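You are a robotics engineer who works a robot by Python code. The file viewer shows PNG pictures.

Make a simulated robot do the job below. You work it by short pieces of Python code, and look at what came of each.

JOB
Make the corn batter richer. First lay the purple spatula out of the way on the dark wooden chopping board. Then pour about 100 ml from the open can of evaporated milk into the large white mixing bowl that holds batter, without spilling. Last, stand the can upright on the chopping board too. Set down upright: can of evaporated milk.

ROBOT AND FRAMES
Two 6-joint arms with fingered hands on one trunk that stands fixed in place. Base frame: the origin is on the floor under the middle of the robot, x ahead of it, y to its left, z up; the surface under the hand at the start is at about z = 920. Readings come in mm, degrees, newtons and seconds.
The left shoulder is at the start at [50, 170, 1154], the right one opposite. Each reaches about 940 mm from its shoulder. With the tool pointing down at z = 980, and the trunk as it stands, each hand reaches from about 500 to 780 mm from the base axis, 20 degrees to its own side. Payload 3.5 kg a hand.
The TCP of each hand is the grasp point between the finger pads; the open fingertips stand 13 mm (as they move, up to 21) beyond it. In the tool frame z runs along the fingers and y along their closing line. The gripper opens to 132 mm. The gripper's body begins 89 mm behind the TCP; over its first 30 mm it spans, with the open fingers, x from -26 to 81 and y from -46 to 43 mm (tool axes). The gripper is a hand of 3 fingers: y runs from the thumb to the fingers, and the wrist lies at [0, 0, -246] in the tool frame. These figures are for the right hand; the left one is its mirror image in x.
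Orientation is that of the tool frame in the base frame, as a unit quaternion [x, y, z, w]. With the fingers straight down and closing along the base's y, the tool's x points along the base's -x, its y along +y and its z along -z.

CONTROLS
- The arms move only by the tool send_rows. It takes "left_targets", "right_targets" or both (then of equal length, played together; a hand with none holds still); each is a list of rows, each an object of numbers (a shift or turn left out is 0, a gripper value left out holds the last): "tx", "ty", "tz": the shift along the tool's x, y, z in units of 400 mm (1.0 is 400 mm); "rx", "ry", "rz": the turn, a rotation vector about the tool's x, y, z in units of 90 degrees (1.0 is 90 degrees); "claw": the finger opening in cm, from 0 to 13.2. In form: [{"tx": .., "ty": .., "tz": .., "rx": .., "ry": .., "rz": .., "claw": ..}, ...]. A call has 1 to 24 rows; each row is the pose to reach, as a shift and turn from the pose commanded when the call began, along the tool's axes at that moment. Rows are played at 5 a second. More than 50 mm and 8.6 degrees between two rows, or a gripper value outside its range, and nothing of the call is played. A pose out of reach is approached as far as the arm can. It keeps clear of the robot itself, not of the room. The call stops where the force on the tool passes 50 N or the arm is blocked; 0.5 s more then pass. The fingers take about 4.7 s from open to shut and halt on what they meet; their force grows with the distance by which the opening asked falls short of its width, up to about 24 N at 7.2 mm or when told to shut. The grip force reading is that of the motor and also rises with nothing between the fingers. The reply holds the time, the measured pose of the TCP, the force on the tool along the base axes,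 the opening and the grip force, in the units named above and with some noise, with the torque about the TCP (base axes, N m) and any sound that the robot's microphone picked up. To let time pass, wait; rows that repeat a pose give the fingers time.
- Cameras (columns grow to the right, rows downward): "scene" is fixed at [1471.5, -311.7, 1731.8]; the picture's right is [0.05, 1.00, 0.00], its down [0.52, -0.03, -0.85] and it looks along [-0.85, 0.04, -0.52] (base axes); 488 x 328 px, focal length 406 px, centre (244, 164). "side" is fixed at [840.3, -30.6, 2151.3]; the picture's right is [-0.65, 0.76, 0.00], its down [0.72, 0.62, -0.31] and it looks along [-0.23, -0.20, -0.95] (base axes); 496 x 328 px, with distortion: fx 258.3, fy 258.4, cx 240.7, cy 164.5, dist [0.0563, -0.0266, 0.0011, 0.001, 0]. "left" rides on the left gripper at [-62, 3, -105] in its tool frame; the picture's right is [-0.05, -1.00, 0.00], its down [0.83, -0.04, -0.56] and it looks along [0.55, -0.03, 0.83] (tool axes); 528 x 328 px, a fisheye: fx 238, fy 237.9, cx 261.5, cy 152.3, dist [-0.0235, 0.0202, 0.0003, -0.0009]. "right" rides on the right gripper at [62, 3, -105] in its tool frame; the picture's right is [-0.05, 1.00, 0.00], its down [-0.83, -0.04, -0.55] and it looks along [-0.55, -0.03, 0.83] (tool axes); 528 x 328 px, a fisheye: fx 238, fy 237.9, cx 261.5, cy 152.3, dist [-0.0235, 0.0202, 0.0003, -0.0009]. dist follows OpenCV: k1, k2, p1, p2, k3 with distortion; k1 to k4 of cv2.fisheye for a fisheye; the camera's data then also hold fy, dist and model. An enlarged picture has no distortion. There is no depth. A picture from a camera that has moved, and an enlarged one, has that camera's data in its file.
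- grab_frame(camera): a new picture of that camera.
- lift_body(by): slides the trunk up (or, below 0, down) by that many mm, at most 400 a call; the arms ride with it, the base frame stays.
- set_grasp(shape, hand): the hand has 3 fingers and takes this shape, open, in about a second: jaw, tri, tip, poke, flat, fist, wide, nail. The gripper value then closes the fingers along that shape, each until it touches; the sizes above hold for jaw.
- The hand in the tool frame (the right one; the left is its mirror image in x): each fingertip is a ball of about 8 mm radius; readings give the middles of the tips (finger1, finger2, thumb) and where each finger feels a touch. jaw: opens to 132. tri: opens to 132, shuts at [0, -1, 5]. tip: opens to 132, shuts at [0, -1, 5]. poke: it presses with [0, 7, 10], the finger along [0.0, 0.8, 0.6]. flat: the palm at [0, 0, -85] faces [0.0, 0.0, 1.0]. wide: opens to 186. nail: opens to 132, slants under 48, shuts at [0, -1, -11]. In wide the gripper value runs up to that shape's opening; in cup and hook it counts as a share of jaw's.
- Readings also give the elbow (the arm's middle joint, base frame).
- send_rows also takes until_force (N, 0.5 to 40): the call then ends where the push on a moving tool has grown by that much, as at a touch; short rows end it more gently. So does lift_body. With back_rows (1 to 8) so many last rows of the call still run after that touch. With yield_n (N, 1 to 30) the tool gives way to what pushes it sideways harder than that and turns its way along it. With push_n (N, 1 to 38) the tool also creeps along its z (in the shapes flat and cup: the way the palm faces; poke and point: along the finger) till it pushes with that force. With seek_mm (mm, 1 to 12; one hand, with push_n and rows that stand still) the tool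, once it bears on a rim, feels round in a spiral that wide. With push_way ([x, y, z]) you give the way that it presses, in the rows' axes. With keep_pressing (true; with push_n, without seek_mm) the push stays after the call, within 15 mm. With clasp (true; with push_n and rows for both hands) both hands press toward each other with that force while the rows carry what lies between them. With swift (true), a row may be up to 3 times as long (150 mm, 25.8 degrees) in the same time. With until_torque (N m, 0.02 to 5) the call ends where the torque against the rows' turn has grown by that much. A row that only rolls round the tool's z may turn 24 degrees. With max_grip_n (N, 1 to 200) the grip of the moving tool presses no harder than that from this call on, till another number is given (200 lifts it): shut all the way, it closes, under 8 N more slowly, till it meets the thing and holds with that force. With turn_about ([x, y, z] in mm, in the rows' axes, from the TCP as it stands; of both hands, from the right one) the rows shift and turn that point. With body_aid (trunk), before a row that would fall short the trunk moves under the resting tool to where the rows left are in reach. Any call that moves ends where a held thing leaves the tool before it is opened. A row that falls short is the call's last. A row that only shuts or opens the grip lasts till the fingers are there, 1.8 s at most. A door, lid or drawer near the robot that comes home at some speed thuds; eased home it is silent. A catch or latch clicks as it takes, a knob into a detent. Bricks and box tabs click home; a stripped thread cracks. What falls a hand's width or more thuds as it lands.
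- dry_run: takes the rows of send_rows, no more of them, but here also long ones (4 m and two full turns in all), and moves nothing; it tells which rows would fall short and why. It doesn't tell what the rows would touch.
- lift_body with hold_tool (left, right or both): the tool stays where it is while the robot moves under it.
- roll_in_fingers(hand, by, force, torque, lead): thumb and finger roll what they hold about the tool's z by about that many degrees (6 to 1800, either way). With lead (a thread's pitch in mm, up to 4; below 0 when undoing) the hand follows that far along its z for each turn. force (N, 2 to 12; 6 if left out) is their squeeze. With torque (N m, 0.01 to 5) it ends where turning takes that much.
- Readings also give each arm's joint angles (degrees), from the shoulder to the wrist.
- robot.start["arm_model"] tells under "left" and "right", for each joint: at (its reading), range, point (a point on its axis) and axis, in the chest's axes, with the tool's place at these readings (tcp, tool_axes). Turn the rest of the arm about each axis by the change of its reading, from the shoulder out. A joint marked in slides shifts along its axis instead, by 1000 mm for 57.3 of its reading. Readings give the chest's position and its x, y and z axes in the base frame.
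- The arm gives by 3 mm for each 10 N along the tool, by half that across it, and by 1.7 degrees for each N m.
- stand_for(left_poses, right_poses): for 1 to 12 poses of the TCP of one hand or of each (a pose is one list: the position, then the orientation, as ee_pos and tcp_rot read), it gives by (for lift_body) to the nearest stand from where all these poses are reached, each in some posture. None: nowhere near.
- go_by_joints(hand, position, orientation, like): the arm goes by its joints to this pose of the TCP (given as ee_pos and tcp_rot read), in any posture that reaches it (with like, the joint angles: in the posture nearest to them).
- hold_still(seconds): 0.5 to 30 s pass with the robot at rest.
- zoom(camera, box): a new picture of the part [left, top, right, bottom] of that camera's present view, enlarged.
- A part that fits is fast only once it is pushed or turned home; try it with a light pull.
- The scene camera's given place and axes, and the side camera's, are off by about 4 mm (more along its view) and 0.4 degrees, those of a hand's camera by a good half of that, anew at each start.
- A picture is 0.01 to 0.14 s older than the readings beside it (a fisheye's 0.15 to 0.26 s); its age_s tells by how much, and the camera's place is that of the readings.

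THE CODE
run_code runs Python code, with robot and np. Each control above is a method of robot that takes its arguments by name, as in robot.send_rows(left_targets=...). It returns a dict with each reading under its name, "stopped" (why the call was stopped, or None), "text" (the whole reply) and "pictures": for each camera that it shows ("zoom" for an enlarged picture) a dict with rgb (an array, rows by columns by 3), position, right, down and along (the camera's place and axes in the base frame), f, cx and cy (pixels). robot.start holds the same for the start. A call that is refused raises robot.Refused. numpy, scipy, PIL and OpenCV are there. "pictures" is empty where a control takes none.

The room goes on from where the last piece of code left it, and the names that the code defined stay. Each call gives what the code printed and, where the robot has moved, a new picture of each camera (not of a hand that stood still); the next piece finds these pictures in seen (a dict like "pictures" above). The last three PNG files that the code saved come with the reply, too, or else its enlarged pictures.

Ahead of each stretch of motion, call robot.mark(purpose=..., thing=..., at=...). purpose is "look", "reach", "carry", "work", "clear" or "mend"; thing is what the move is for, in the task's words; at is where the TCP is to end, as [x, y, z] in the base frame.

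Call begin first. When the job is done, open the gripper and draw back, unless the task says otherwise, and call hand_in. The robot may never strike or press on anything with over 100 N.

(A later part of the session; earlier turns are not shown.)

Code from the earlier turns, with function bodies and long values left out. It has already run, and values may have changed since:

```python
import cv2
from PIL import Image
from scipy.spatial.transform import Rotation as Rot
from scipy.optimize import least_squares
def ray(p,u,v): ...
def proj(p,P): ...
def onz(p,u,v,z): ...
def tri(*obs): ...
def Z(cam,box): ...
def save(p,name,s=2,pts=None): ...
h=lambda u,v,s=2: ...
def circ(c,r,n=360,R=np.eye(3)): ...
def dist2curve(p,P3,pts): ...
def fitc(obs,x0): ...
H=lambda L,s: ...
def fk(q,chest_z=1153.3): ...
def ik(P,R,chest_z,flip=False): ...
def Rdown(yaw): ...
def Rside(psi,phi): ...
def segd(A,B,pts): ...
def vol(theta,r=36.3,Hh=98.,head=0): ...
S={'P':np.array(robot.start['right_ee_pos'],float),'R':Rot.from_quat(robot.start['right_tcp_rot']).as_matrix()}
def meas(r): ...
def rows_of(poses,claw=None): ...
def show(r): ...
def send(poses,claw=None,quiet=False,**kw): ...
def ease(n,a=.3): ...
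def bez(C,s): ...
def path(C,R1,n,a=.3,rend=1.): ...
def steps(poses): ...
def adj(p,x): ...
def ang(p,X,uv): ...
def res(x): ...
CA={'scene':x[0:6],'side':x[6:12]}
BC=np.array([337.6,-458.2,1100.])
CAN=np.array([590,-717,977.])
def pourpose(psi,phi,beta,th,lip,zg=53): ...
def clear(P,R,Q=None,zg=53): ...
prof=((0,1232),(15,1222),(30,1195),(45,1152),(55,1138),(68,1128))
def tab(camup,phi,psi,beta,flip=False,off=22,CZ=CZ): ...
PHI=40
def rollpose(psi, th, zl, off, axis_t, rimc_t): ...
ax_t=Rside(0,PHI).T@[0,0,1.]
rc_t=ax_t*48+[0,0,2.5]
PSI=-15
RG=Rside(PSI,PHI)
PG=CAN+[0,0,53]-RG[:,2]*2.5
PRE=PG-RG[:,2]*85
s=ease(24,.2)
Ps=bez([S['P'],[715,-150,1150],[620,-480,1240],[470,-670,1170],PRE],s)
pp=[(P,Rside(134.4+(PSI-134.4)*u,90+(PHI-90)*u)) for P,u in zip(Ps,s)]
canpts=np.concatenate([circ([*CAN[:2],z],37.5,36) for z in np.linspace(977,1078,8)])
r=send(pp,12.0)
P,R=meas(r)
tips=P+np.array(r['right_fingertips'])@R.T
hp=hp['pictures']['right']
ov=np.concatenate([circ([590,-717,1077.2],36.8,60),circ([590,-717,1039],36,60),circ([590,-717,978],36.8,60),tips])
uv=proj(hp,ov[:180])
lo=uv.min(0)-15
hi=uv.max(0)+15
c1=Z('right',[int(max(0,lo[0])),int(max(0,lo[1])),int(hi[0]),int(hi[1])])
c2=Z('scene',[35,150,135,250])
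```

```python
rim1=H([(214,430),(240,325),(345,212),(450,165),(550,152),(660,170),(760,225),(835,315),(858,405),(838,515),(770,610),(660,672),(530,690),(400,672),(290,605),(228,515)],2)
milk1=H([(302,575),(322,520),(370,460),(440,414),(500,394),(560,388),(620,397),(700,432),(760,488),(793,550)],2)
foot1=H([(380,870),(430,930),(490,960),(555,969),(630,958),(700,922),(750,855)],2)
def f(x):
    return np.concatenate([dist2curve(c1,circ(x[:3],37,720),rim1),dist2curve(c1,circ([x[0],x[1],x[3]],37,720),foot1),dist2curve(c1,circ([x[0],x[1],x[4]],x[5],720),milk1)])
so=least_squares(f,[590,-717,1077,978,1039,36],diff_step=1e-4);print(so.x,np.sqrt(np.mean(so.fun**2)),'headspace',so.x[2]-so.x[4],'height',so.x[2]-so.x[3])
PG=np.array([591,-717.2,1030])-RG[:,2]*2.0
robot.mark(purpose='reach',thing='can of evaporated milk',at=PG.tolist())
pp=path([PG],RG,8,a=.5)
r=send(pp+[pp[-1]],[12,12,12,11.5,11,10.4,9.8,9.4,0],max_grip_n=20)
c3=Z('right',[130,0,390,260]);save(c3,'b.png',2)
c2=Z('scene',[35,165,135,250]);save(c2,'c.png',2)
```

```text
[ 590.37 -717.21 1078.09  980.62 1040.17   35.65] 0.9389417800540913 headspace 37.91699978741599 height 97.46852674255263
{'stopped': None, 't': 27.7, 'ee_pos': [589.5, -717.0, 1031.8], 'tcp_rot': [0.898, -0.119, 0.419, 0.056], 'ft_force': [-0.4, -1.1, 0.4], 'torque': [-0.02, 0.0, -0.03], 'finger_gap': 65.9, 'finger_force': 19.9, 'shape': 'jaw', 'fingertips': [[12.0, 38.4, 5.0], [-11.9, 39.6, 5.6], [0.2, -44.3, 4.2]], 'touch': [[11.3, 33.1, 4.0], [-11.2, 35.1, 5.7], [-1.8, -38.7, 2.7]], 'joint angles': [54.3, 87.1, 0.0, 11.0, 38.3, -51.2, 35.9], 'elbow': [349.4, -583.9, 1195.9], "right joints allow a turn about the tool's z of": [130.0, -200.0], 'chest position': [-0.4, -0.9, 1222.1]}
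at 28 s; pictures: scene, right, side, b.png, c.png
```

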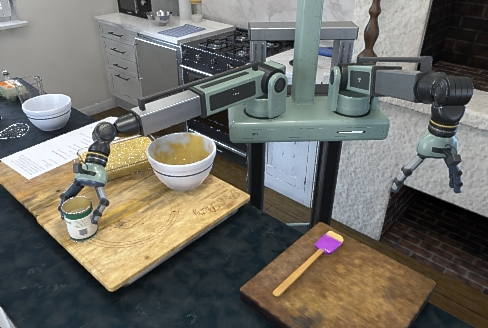

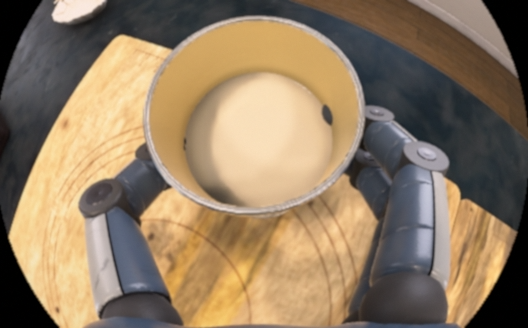

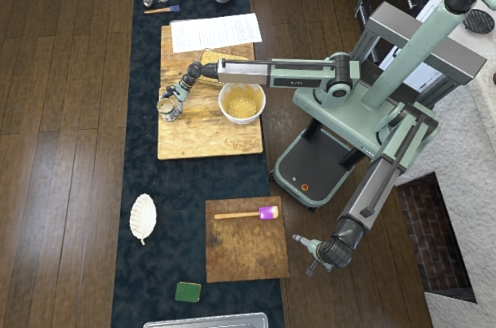

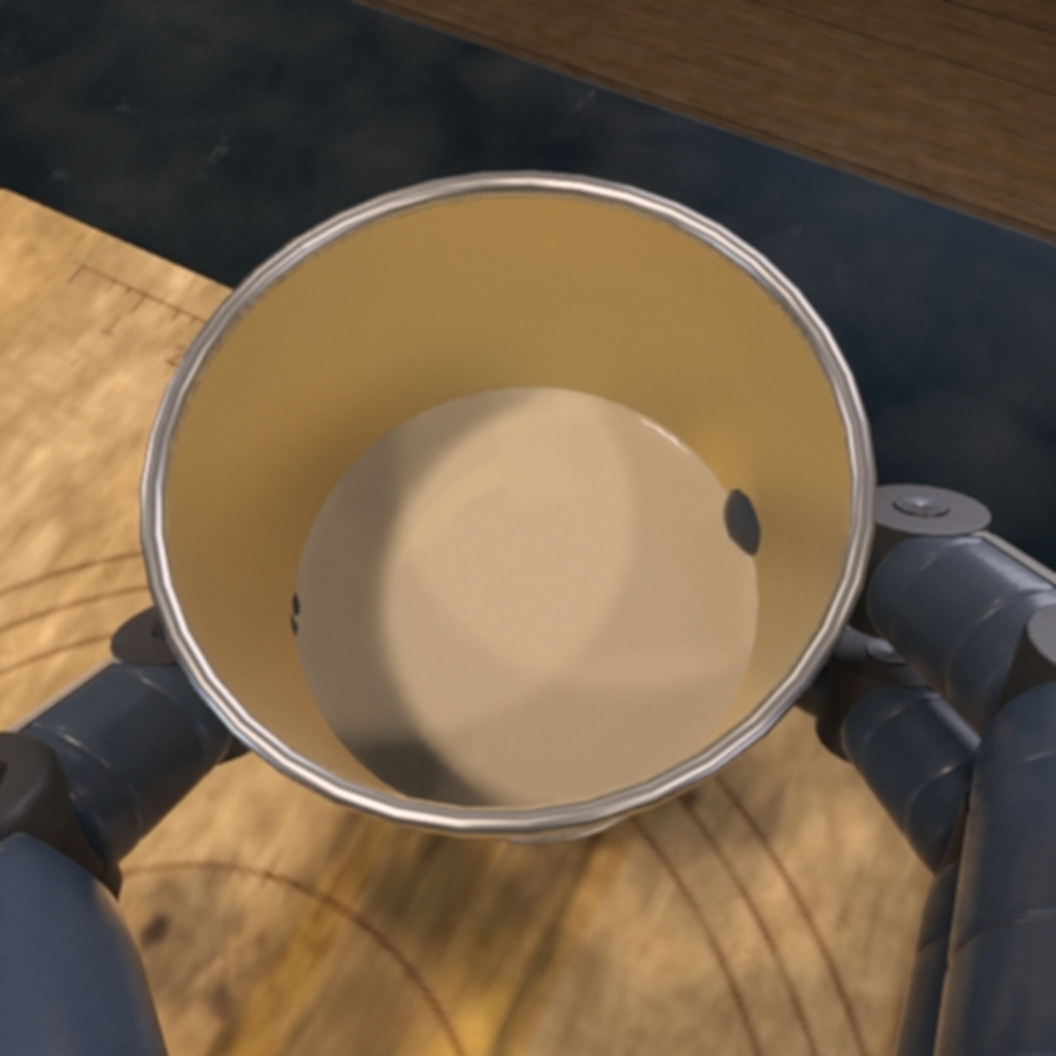

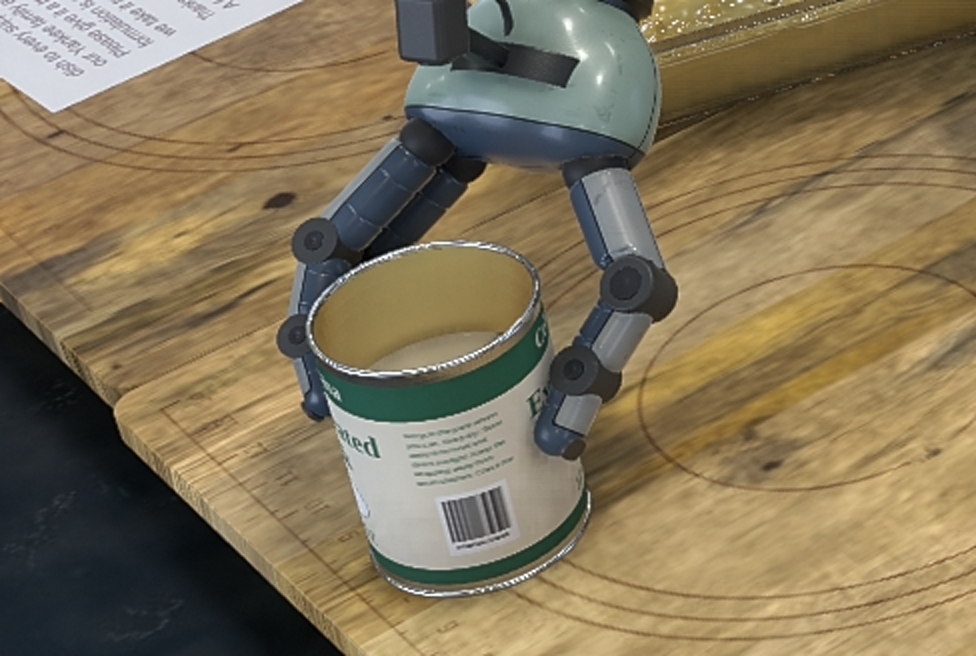

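```python
rim3=H([(152,500),(175,395),(240,298),(330,228),(430,192),(530,181),(630,196),(730,243),(810,320),(855,410),(864,500),(845,605),(790,695),(710,763),(610,808),(480,823),(360,797),(260,738),(195,665),(162,585)],2)
milk3=H([(297,590),(312,525),(355,460),(420,412),(480,391),(540,387),(610,402),(690,452),(757,590),(748,670),(728,722),(305,680),(335,738),(375,776)],2)
Pg_m,Rg_m=meas(r)
def axR(a,b): return Rot.from_rotvec(np.radians([a,b,0])).as_matrix()
def lsq(f,x0):
    x0=np.array(x0,float);so=least_squares(lambda d:f(x0+d-100),np.full(len(x0),100.),diff_step=1e-4);return x0+so.x-100,np.sqrt(np.mean(so.fun**2))
def f(x):
    Q=axR(x[3],x[4]);return np.concatenate([dist2curve(c3,circ(x[:3],37,1440,Q),rim3),dist2curve(c3,circ(x[:3]-Q[:,2]*x[5],x[6],1440,Q),milk3)])
xx,e=lsq(f,[590,-717,1077,0,0,38,36]);print(xx,e)
rc_t=Rg_m.T@(xx[:3]-Pg_m);ax_t=Rg_m.T@axR(xx[3],xx[4])[:,2];print(rc_t,ax_t)
robot.mark(purpose='carry',thing='can of evaporated milk',at=[366,-503,1190])
pp=path([PG+[0,0,20],PG+[-3,2,45]],RG,6,a=.5)
r=send(pp)
c4=Z('right',[130,0,390,260]);P,R=meas(r)
def basis(a):
    u=np.cross([0,1,0.3],a);u/=np.linalg.norm(u);return np.stack([u,np.cross(a,u),a],1)
save(c4,'b.png',2,circ(P+R@rc_t,37,60,basis(R@ax_t)))
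```

```text
[ 590.81 -714.35 1078.7     0.08   -0.21   39.46   36.49] 0.644140268697851
[ 36.32  -2.86 -29.69] [ 0.76  0.   -0.64]
{'stopped': None, 't': 29.3, 'ee_pos': [586.0, -714.9, 1075.2], 'tcp_rot': [0.898, -0.119, 0.419, 0.056], 'ft_force': [0.1, 0.1, -3.0], 'torque': [-0.02, 0.03, 0.02], 'finger_gap': 65.8, 'finger_force': 20.9, 'shape': 'jaw', 'fingertips': [[12.0, 38.4, 5.0], [-11.9, 39.6, 5.6], [0.2, -44.3, 4.2]], 'touch': [[10.3, 33.1, 4.5], [-11.3, 34.3, 5.5], [-1.1, -38.3, 3.4]], 'joint angles': [54.4, 91.2, 0.0, 10.8, 36.5, -54.6, 39.0], 'elbow': [346.8, -583.3, 1233.7], "right joints allow a turn about the tool's z of": [130.0, -210.0], 'chest position': [-0.3, -1.1, 1222.1]}
at 29 s; pictures: scene, right, side, b.png
```

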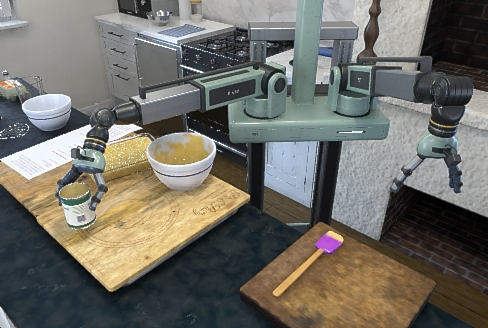

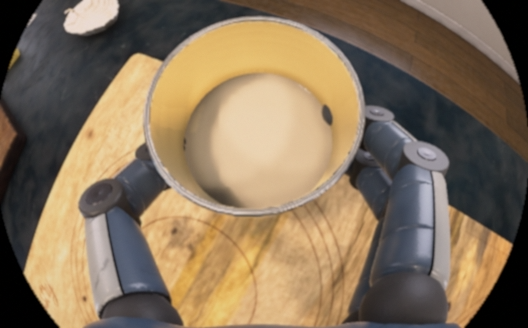

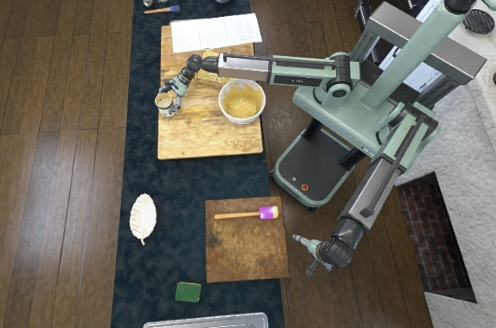

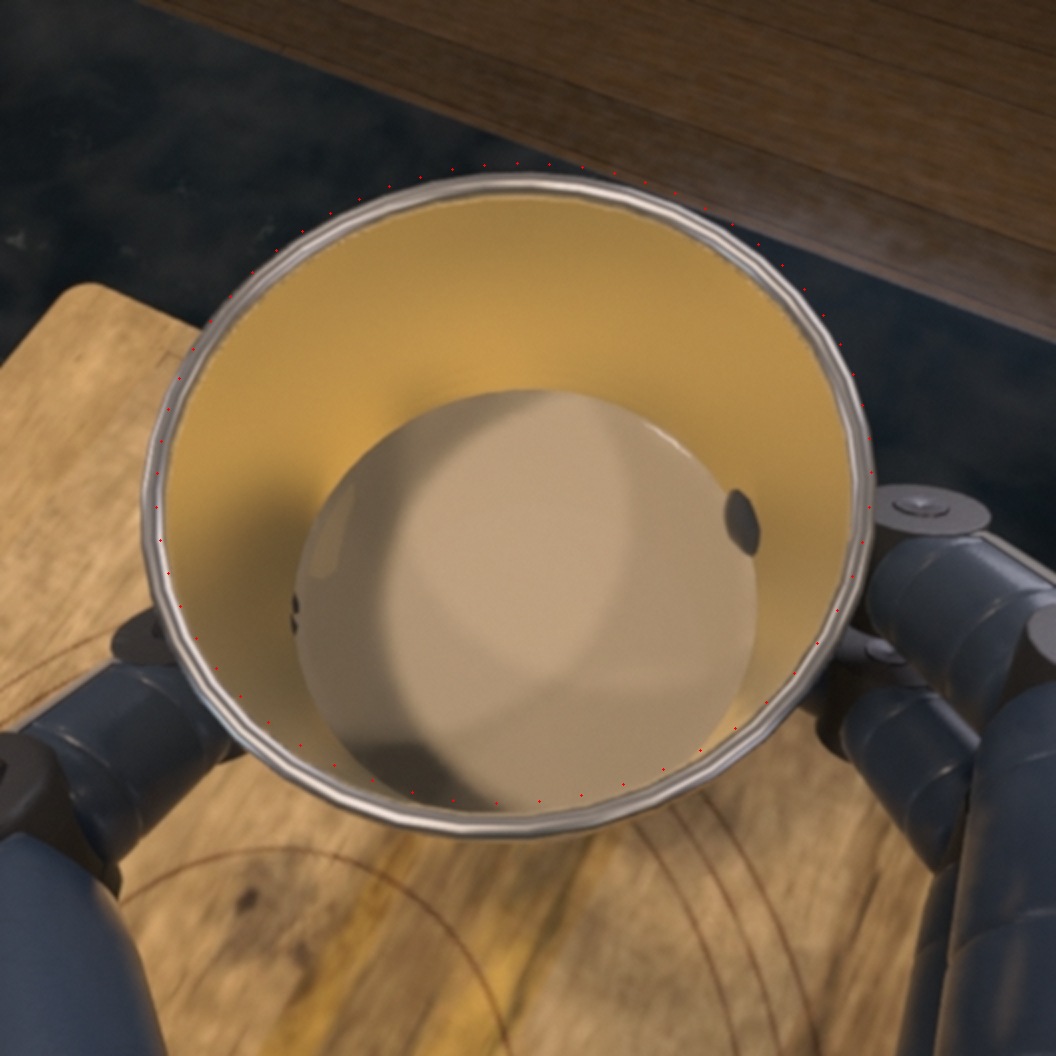

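```python
ax_t=RG.T@[0,0,1.];rc_t=np.array([35.8,-2.9,-29.5])
PS=32
from scipy.interpolate import PchipInterpolator as PI
TH=[0,5,15,30,45,55,62,68]
zl_f=PI(TH,[1238,1234,1221,1190,1155,1141,1133,1128]);off_f=PI(TH,[-13,-8,0,10,18,20,20,20])
def pour(th):
    P,R,rho,az=rollpose(PS,th,float(zl_f(th)),float(off_f(th)),ax_t,rc_t);return P,R
P5,R5=pour(5);print(P5)
pp=path([[570,-703,1170],[480,-620,1205],P5],R5,18,a=.4)
Qof=lambda R:R@Rside(0,PHI).T
for P,R in pp[::2]: print(P.round(),clear(P,R,Qof(R),54))
print(steps(pp));d=robot.dry_run(right_targets=rows_of(pp));print(d['text'])
if d['text'].startswith('every row'):
    robot.mark(purpose='carry',thing='can of evaporated milk',at=P5.tolist())
    r=send(pp)
    pp=[pour(5+33*u) for u in ease(10,.4)]
    d=robot.dry_run(right_targets=rows_of(pp+[pour(t) for t in (42,46,50,54,58,62,66)]));print(steps(pp),d['text'])
    if d['text'].startswith('every row') and not r['stopped']:
        robot.mark(purpose='work',thing='can of evaporated milk',at=pour(62)[0].tolist())
        r=send(pp)
        print(pp[-1][0])
c5=Z('right',[110,0,390,260]);save(c5,'a.png',2)
a1=Z('scene',[130,100,240,190]);save(a1,'b.png',2)
a2=Z('side',[200,65,290,130]);save(a2,'c.png',2)
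```

```text
[ 366.39 -501.27 1191.27]
[ 586. -715. 1077.] (array([ 54.,  91.,   0.,  11.,  37., -55.,  39.]), 'hand', 122, 'arm', 73, 'can', 210)
[ 584. -713. 1089.] (array([ 55.,  92.,   0.,  11.,  37., -57.,  37.]), 'hand', 133, 'arm', 79, 'can', 207)
[ 570. -701. 1123.] (array([ 57.,  95.,   0.,  11.,  40., -63.,  33.]), 'hand', 141, 'arm', 96, 'can', 189)
[ 535. -669. 1161.] (array([ 59.,  99.,   0.,  10.,  44., -73.,  26.]), 'hand', 129, 'arm', 118, 'can', 144)
[ 491. -627. 1183.] (array([ 62., 102.,   0.,   8.,  47., -84.,  18.]), 'hand', 99, 'arm', 134, 'can', 88)
[ 444. -581. 1192.] (array([ 65., 104.,   0.,   6.,  50., -93.,  11.]), 'hand', 78, 'arm', 147, 'can', 41)
[ 402. -538. 1194.] (array([  68.,  105.,    0.,    5.,   52., -102.,    4.]), 'hand', 85, 'arm', 155, 'can', 38)
[ 375. -511. 1192.] (array([  70.,  105.,    0.,    4.,   52., -107.,   -0.]), 'hand', 74, 'arm', 160, 'can', 40)
[ 367. -502. 1191.] (array([  70.,  106.,    0.,    3.,   52., -109.,   -2.]), 'hand', 74, 'arm', 161, 'can', 42)
(np.float64(32.9), np.float64(4.8))
every row is in reach
right fingertips at the last pose, as now bent (base frame): [[398.0, -524.0, 1200.0], [387.0, -536.0, 1182.0], [343.0, -463.0, 1184.0]]
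{'stopped': None, 't': 33.2, 'ee_pos': [365.4, -500.4, 1193.4], 'tcp_rot': [0.855, 0.297, 0.415, -0.094], 'ft_force': [-0.2, 0.4, -3.0], 'torque': [0.02, -0.03, 0.01], 'finger_gap': 65.8, 'finger_force': 19.5, 'shape': 'jaw', 'fingertips': [[12.0, 38.4, 5.0], [-11.9, 39.6, 5.6], [0.2, -44.3, 4.2]], 'touch': [[11.5, 34.1, 3.5], [-10.9, 33.7, 6.6], [-0.5, -38.9, 2.7]], 'joint angles': [70.3, 105.7, 0.0, 3.2, 52.8, -109.2, -1.7], 'elbow': [170.1, -510.8, 1326.0], "right joints allow a turn about the tool's z of": [170.0, -170.0], 'chest position': [-0.6, -0.9, 1222.1]}
(np.float64(7.2), np.float64(7.3)) every row is in reach
right fingertips at the last pose, as now bent (base frame): [[390.0, -447.0, 1172.0], [404.0, -467.0, 1174.0], [352.0, -486.0, 1110.0]]
{'stopped': None, 't': 35.5, 'ee_pos': [371.1, -487.6, 1158.9], 'tcp_rot': [0.683, 0.594, 0.419, 0.068], 'ft_force': [-0.3, -0.1, -3.3], 'torque': [0.01, 0.01, 0.0], 'finger_gap': 65.8, 'finger_force': 20.1, 'shape': 'jaw', 'fingertips': [[12.0, 38.4, 5.0], [-11.9, 39.6, 5.6], [-0.2, -45.5, 4.1]], 'touch': [[11.6, 32.9, 3.6], [-11.4, 33.8, 6.8], [-1.1, -38.9, 3.4]], 'joint angles': [68.8, 102.2, 0.0, 2.1, 51.6, -105.9, -47.5], 'elbow': [177.3, -494.2, 1299.0], "right joints allow a turn about the tool's z of": [220.0, -120.0], 'chest position': [-0.6, -0.8, 1222.1]}
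[ 371.84 -487.6  1158.37]
at 36 s; pictures: scene, right, side, a.png, b.png, c.png
```

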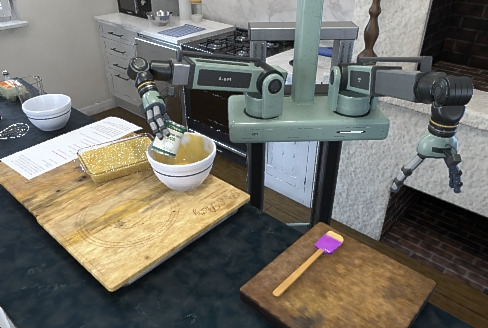

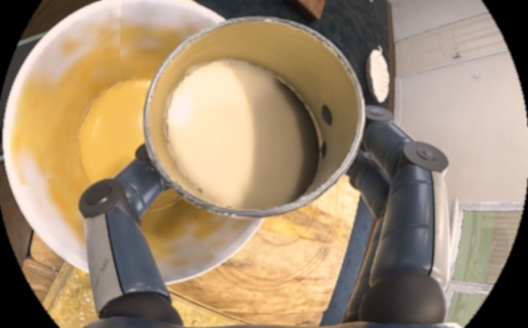

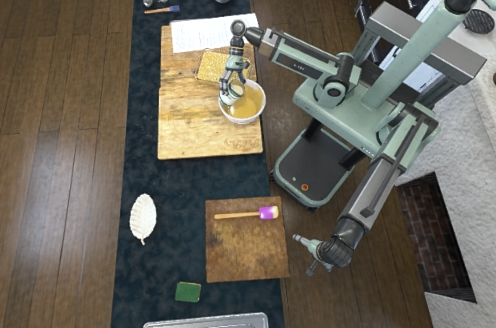

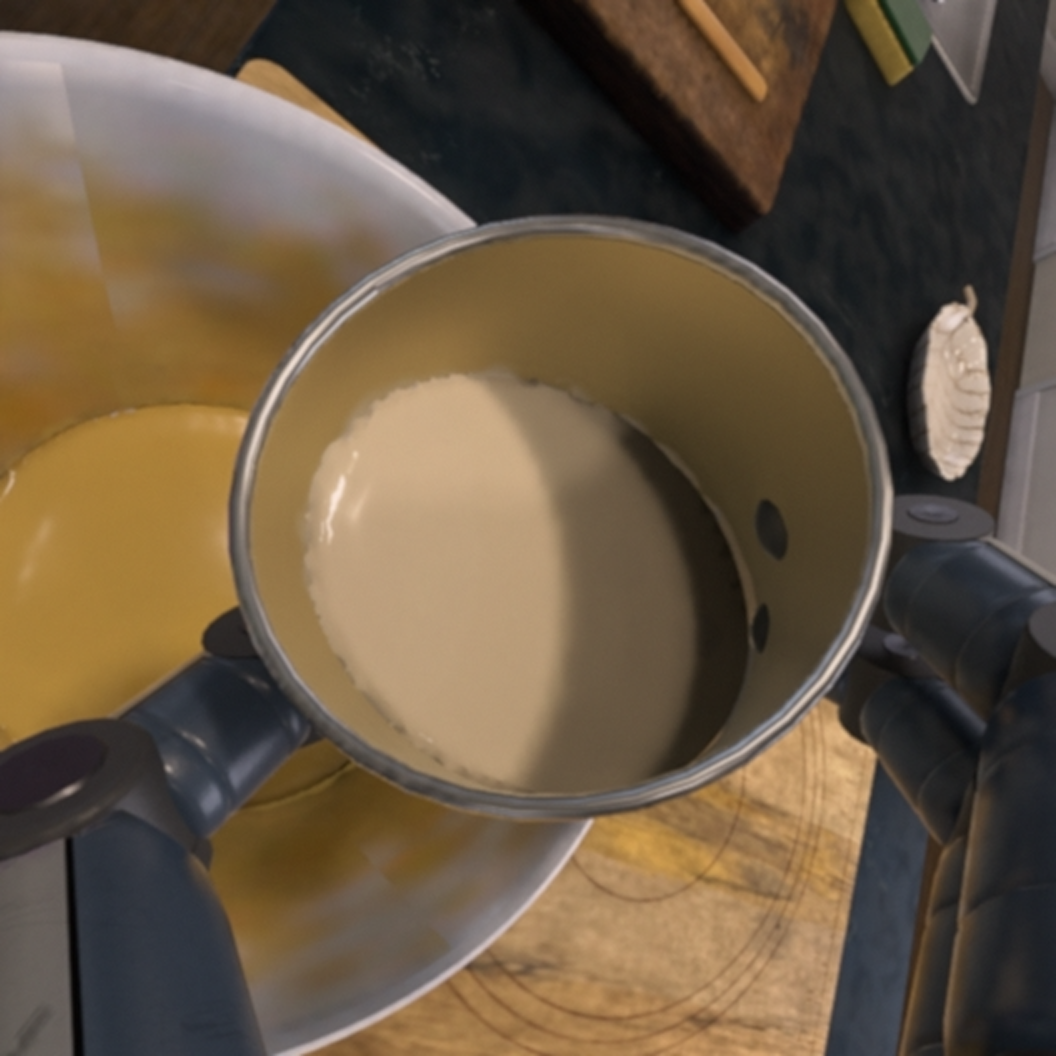

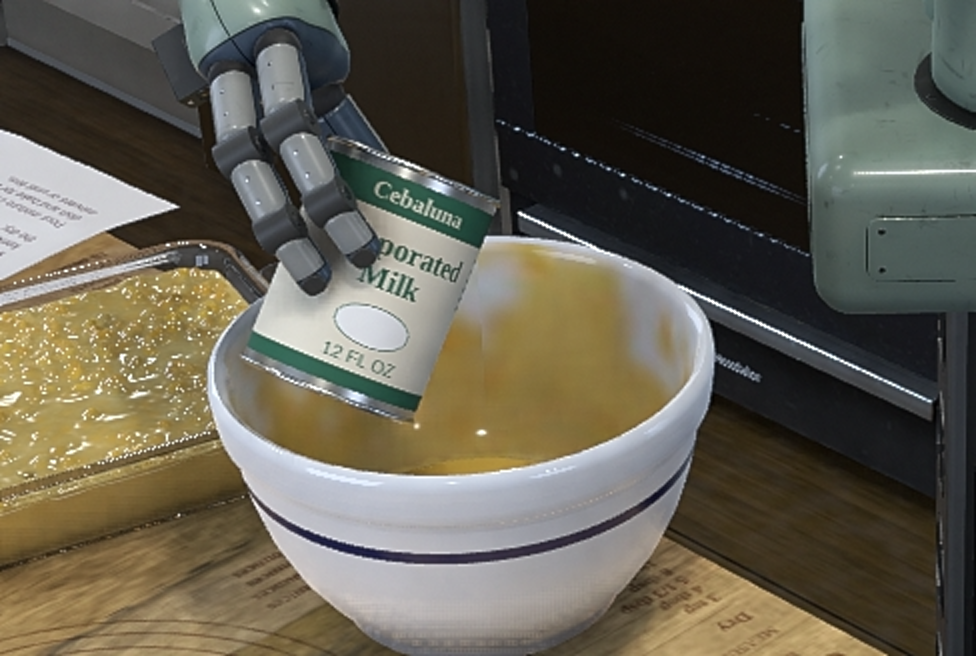

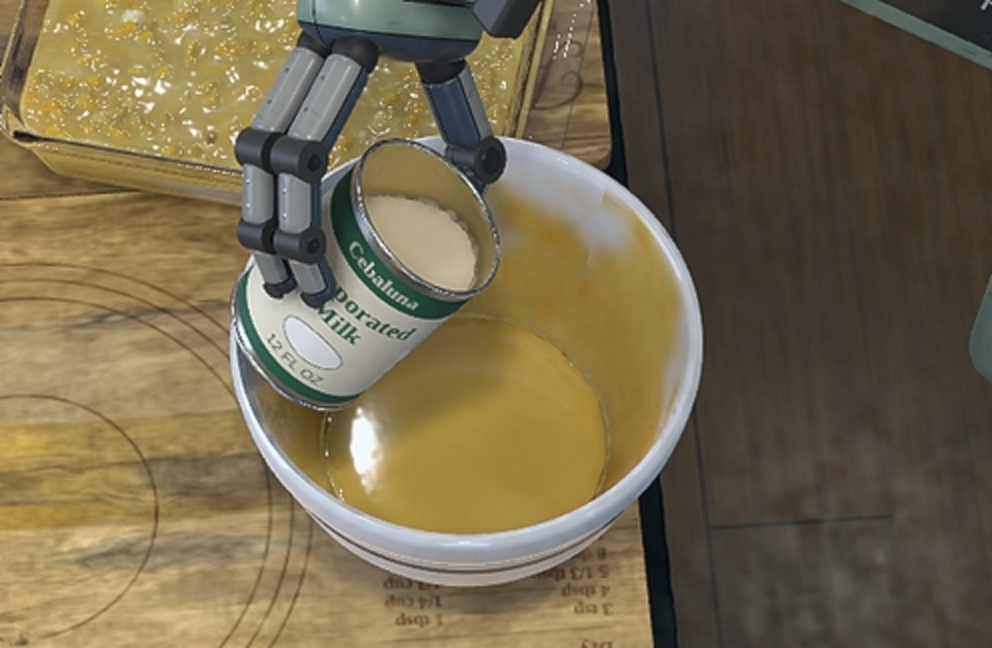

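```python
a2_0=a2;c5_0=c5
w0=robot.hold_still(seconds=1.5);print([l for l in w0['text'].split('\n') if 'force' in l or 'mean' in l])
ths=38+(59-38)*ease(20,.25)
pp=[pour(t) for t in ths];pp+=[pp[-1]]*4
r=send(pp)
P,R=meas(r);print('tilt',np.degrees(np.arccos((R@ax_t)[2])))
print([l for l in r['text'].split('\n') if 'force' in l or 'mean' in l or 'sound' in l])
c5=Z('right',[110,0,390,260]);save(c5,'a.png',2)
a1=Z('scene',[130,100,240,190]);save(a1,'b.png',2)
a2=Z('side',[200,65,290,130]);save(a2,'c.png',2)
```

```text
['left_ft_force: [-0.6, -0.1, 1.2]', 'left_mean force: [0.11, 0.01, -0.11]', 'left_finger_force: 0.0', 'right_ft_force: [0.2, 0.0, -2.0]', 'right_mean force: [0.11, -0.09, -2.89]', 'right_finger_force: 19.6']
{'stopped': None, 't': 42.3, 'ee_pos': [371.3, -477.2, 1145.6], 'tcp_rot': [0.508, 0.751, 0.386, 0.17], 'ft_force': [0.0, 0.0, -2.5], 'mean force': [0.24, 0.13, -2.49], 'torque': [0.04, 0.05, 0.0], 'finger_gap': 65.7, 'finger_force': 19.9, 'shape': 'jaw', 'fingertips': [[12.0, 38.4, 5.0], [-12.4, 39.2, 4.2], [-0.2, -44.8, 4.4]], 'touch': [[11.3, 33.6, 4.8], [-11.8, 33.3, 6.0], [-1.4, -38.9, 2.8]], 'joint angles': [68.1, 100.9, 0.0, 1.4, 51.2, -104.8, -78.0], 'elbow': [179.2, -484.5, 1287.5], "right joints allow a turn about the tool's z of": [250.0, -90.0], 'chest position': [-0.6, -0.8, 1222.1]}
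tilt 58.74106665619156
['left_ft_force: [0.1, 0.6, -0.2]', 'left_mean force: [-0.05, 0.08, -0.02]', 'left_finger_force: 0.0', 'right_ft_force: [0.0, 0.0, -2.5]', 'right_mean force: [0.24, 0.13, -2.49]', 'right_finger_force: 19.9']
at 43 s; pictures: scene, right, side, a.png, b.png, c.png
```

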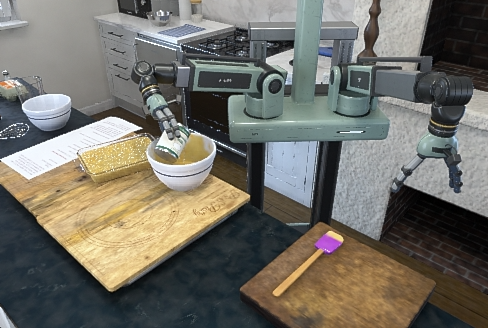

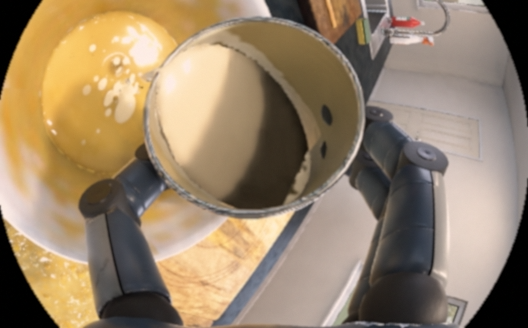

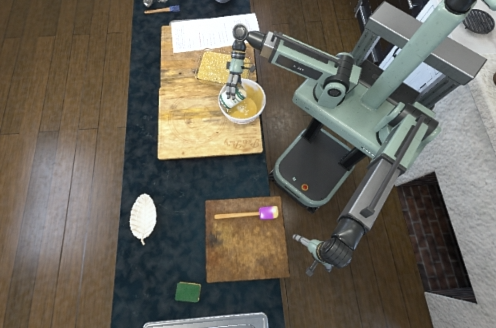

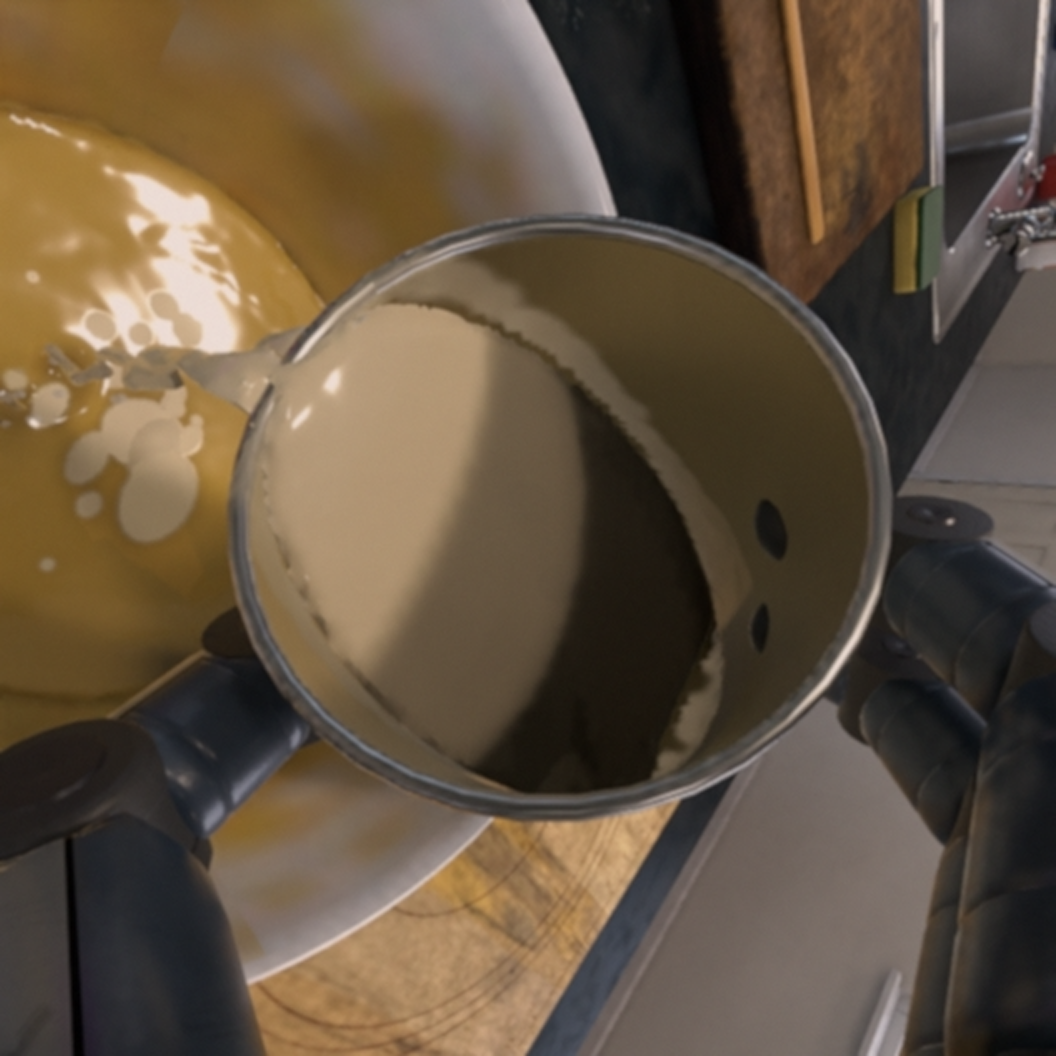

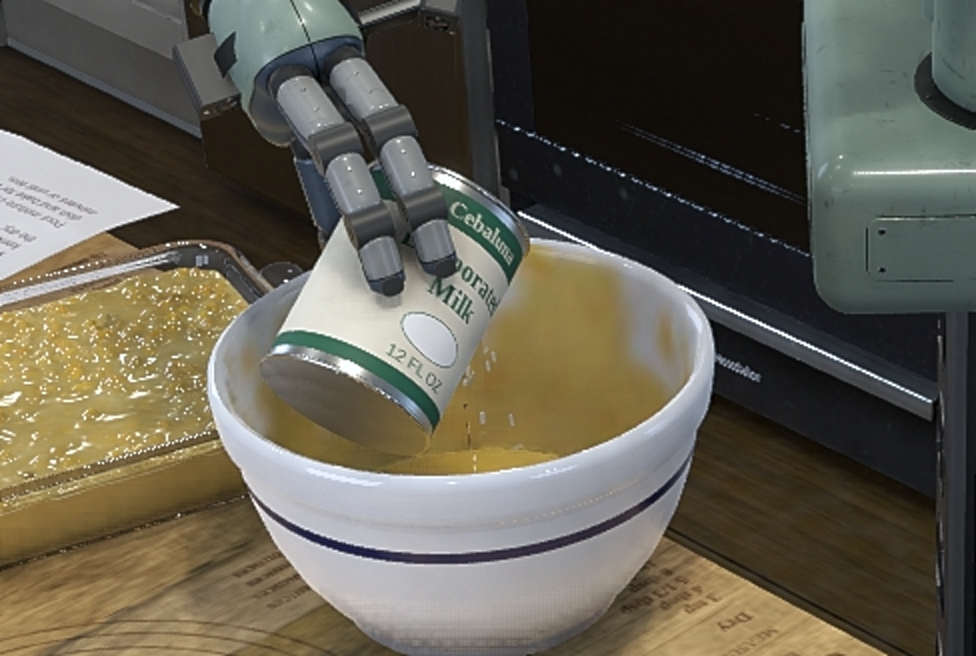

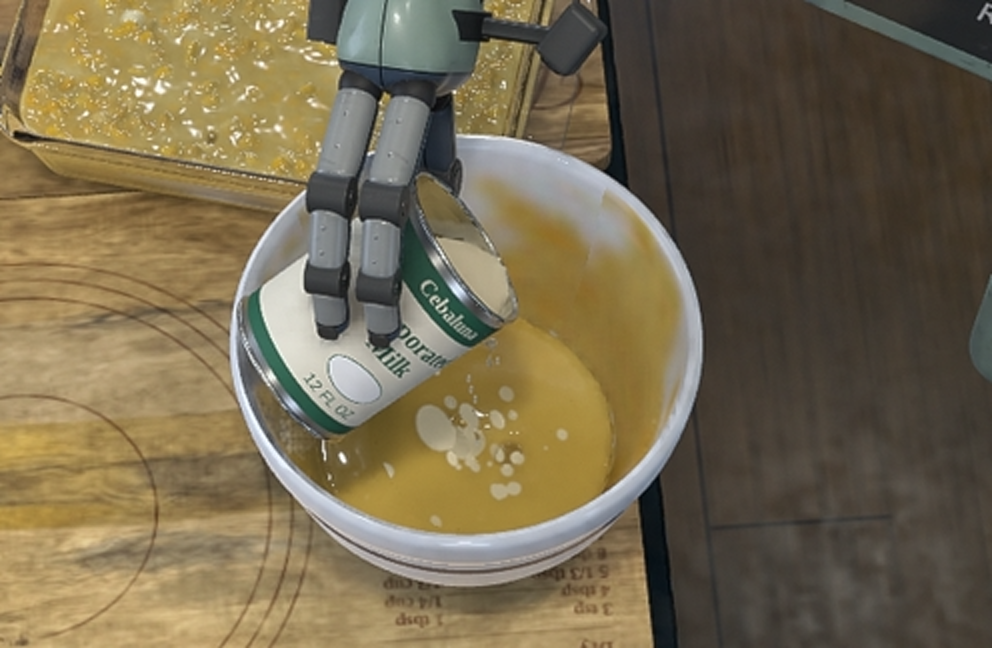

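```python
def camM(p): return np.stack([p['right'],p['down'],p['along']],1)
rim5=H([(240,520),(262,418),(320,330),(400,266),(490,233),(575,225),(670,240),(760,285),(830,355),(868,430),(882,510),(865,605),(815,690),(740,755),(640,797),(540,808),(430,787),(340,735),(280,670),(250,595)],2)
# can axis in the frame of this zoom box: from the commanded tool pose
ax_c=np.mean([camM(c5).T@(pour(59)[1]@ax_t),camM(c5_0).T@(pour(38)[1]@ax_t)],0);ax_c/=np.linalg.norm(ax_c)
a_=camM(c5)@ax_c
cc,e=lsq(lambda x:dist2curve(c5,circ(x,37,1440,basis(a_)),rim5),S['P']+S['R']@rc_t);print(cc,e)
c_c=camM(c5).T@(cc-c5['position'])
RI=36.3;HI=97.5
def level(p,pts):
    M=camM(p);a=M@ax_c;c=p['position']+M@c_c;th=np.arccos(a[2]);out=[]
    for u,v in pts:
        o,d=ray(p,u,v);oo=o-c;op=oo-a*(oo@a);dp=d-a*(d@a)
        t=np.roots([dp@dp,2*op@dp,op@op-RI**2]).real.max();X=o+t*d
        head=X[2]-(c[2]-RI*np.sin(th));out.append((round(-(X-c)@a,1),round(head,1),round(vol(np.degrees(th),RI,HI,head))))
    print('tilt',round(np.degrees(th),1),'(depth, head, ml):',[tuple(map(float,o)) for o in out])
level(c5_0,H([(305,530),(325,450),(380,400),(460,375),(540,383),(610,412),(680,465),(730,540),(748,610),(735,710),(340,665),(420,745)],2))
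level(c5,H([(400,304),(470,318),(550,362),(620,420),(680,510),(710,600),(325,635),(380,700),(450,755),(272,530)],2))
w1=robot.hold_still(seconds=1.5);print(w1['right_mean force'],w1['t'])
c6=Z('right',[110,0,390,260]);save(c6,'a.png',2)
```

```text
[ 336.47 -457.8  1170.2 ] 0.8715346843898075
tilt 38.1 (depth, head, ml): [(14.5, -10.8, 229.0), (12.9, -10.0, 233.0), (16.0, -10.6, 230.0), (21.9, -10.4, 231.0), (29.9, -10.2, 232.0), (38.6, -9.7, 235.0), (48.5, -8.4, 242.0), (59.1, -8.4, 242.0), (67.8, -10.6, 230.0), (76.6, -15.9, 203.0), (21.1, -10.7, 230.0), (38.8, -19.1, 185.0)]
tilt 59.0 (depth, head, ml): [(3.9, 1.3, 168.0), (11.6, 1.5, 170.0), (24.9, 1.8, 172.0), (40.6, 3.1, 181.0), (65.7, 3.0, 180.0), (93.9, 0.6, 163.0), (19.1, 0.2, 161.0), (33.5, -2.1, 145.0), (61.5, -10.7, 93.0), (6.2, 1.3, 168.0)]
[0.23, -0.09, -2.65] 47.1
at 47 s; pictures: scene, side, a.png
```

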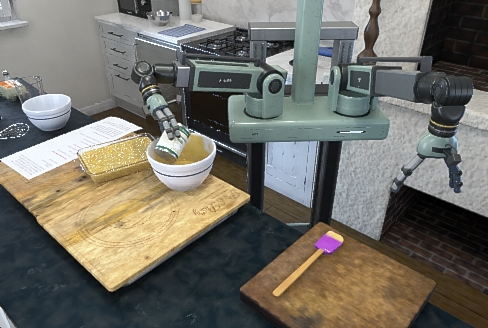

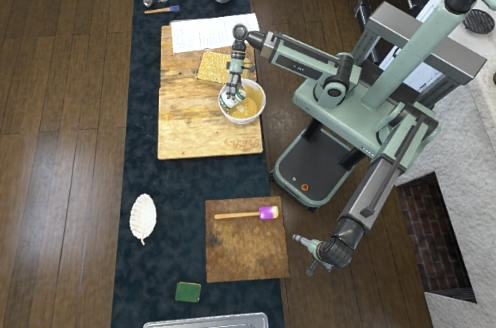

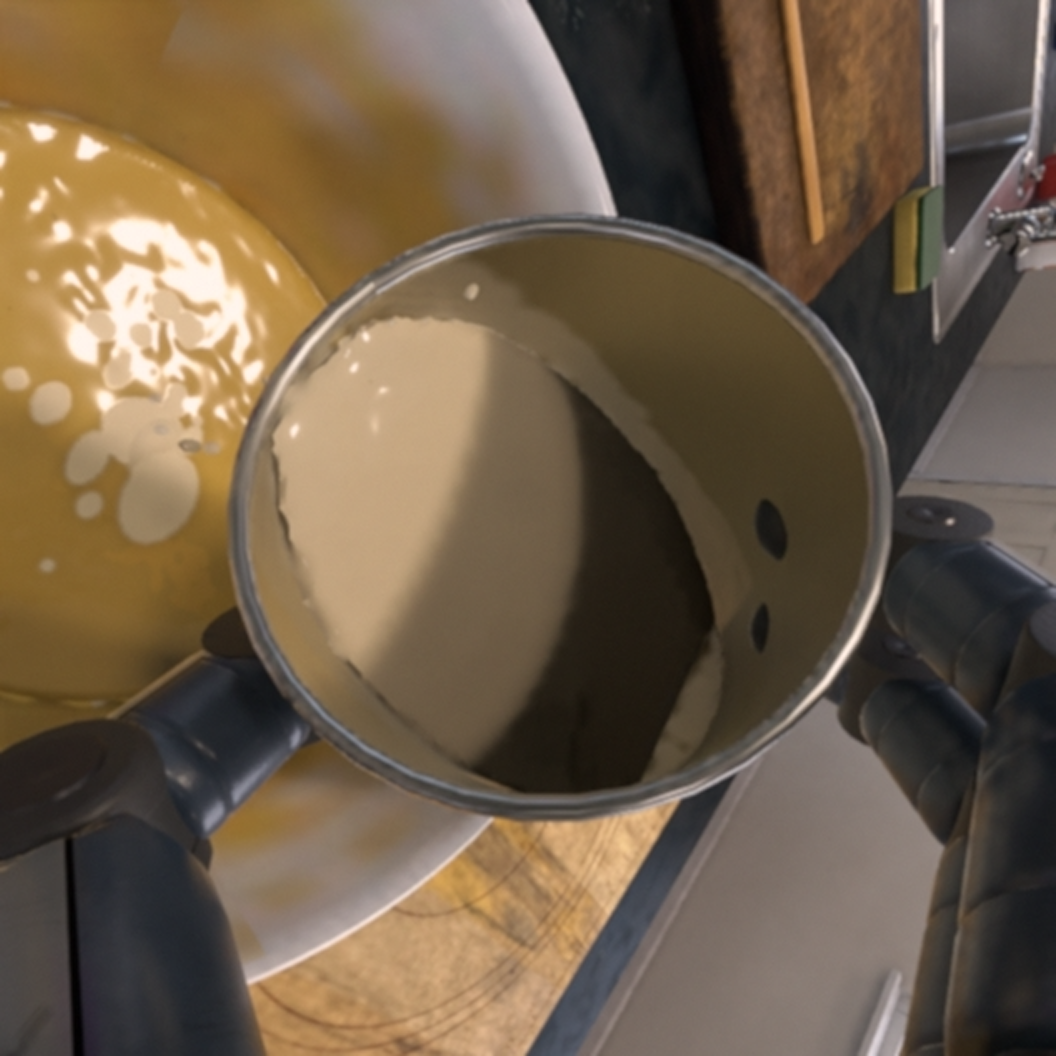

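```python
def fitplane(p,pts,rfix=None):
    M=camM(p);a=M@ax_c;c=p['position']+M@c_c;th=np.arccos(a[2]);zl=c[2]-RI*np.sin(th)
    def f(x):
        X=np.array([onz(p,u,v,zl+x[0]) for u,v in pts])-c
        return np.r_[np.linalg.norm(X-np.outer(X@a,a),axis=1)-x[1],0 if rfix is None else 100*(x[1]-rfix)]
    x,e=lsq(f,[0,35]);print('tilt %.1f head %.2f r %.2f rms %.2f vol %.0f'%(np.degrees(th),x[0],x[1],e,vol(np.degrees(th),RI,HI,x[0])),f(x).round(1))
m0=H([(305,530),(325,450),(380,400),(460,375),(540,383),(610,412),(680,465),(730,540),(748,610),(735,710),(340,665),(420,745)],2)
m6=H([(400,318),(470,325),(550,368),(620,428),(680,515),(708,600),(350,665),(400,715),(450,755),(285,525),(305,595),(275,445)],2)
fitplane(c5_0,m0);fitplane(c6,m6)
a2=Z('side',[200,65,290,130])
def crop(p,b,s): 
    im=p['rgb'][b[1]:b[3],b[0]:b[2]];return cv2.resize(np.ascontiguousarray(im),None,fx=s,fy=s,interpolation=cv2.INTER_CUBIC)
Image.fromarray(np.concatenate([crop(a2_0,[140,140,330,280],5),crop(a2,[140,140,330,280],5)],0)).save('a.png')
a3=Z('side',[226,82,256,108]);save(a3,'b.png',2)
c7=Z('right',[20,0,200,200]);save(c7,'c.png',2)
```

```text
tilt 38.1 head -8.64 r 35.50 rms 0.47 vol 241 [-0.2 -0.  -0.5 -0.5 -0.4 -0.   1.   0.9  0.1 -0.2  0.3 -0.4  0. ]
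tilt 59.0 head 2.77 r 34.77 rms 0.47 vol 179 [-0.8 -0.3 -0.1  0.7  1.  -0.4  0.4 -0.1 -0.1 -0.3  0.4 -0.4  0. ]
at 50 s; pictures: a.png, b.png, c.png
```

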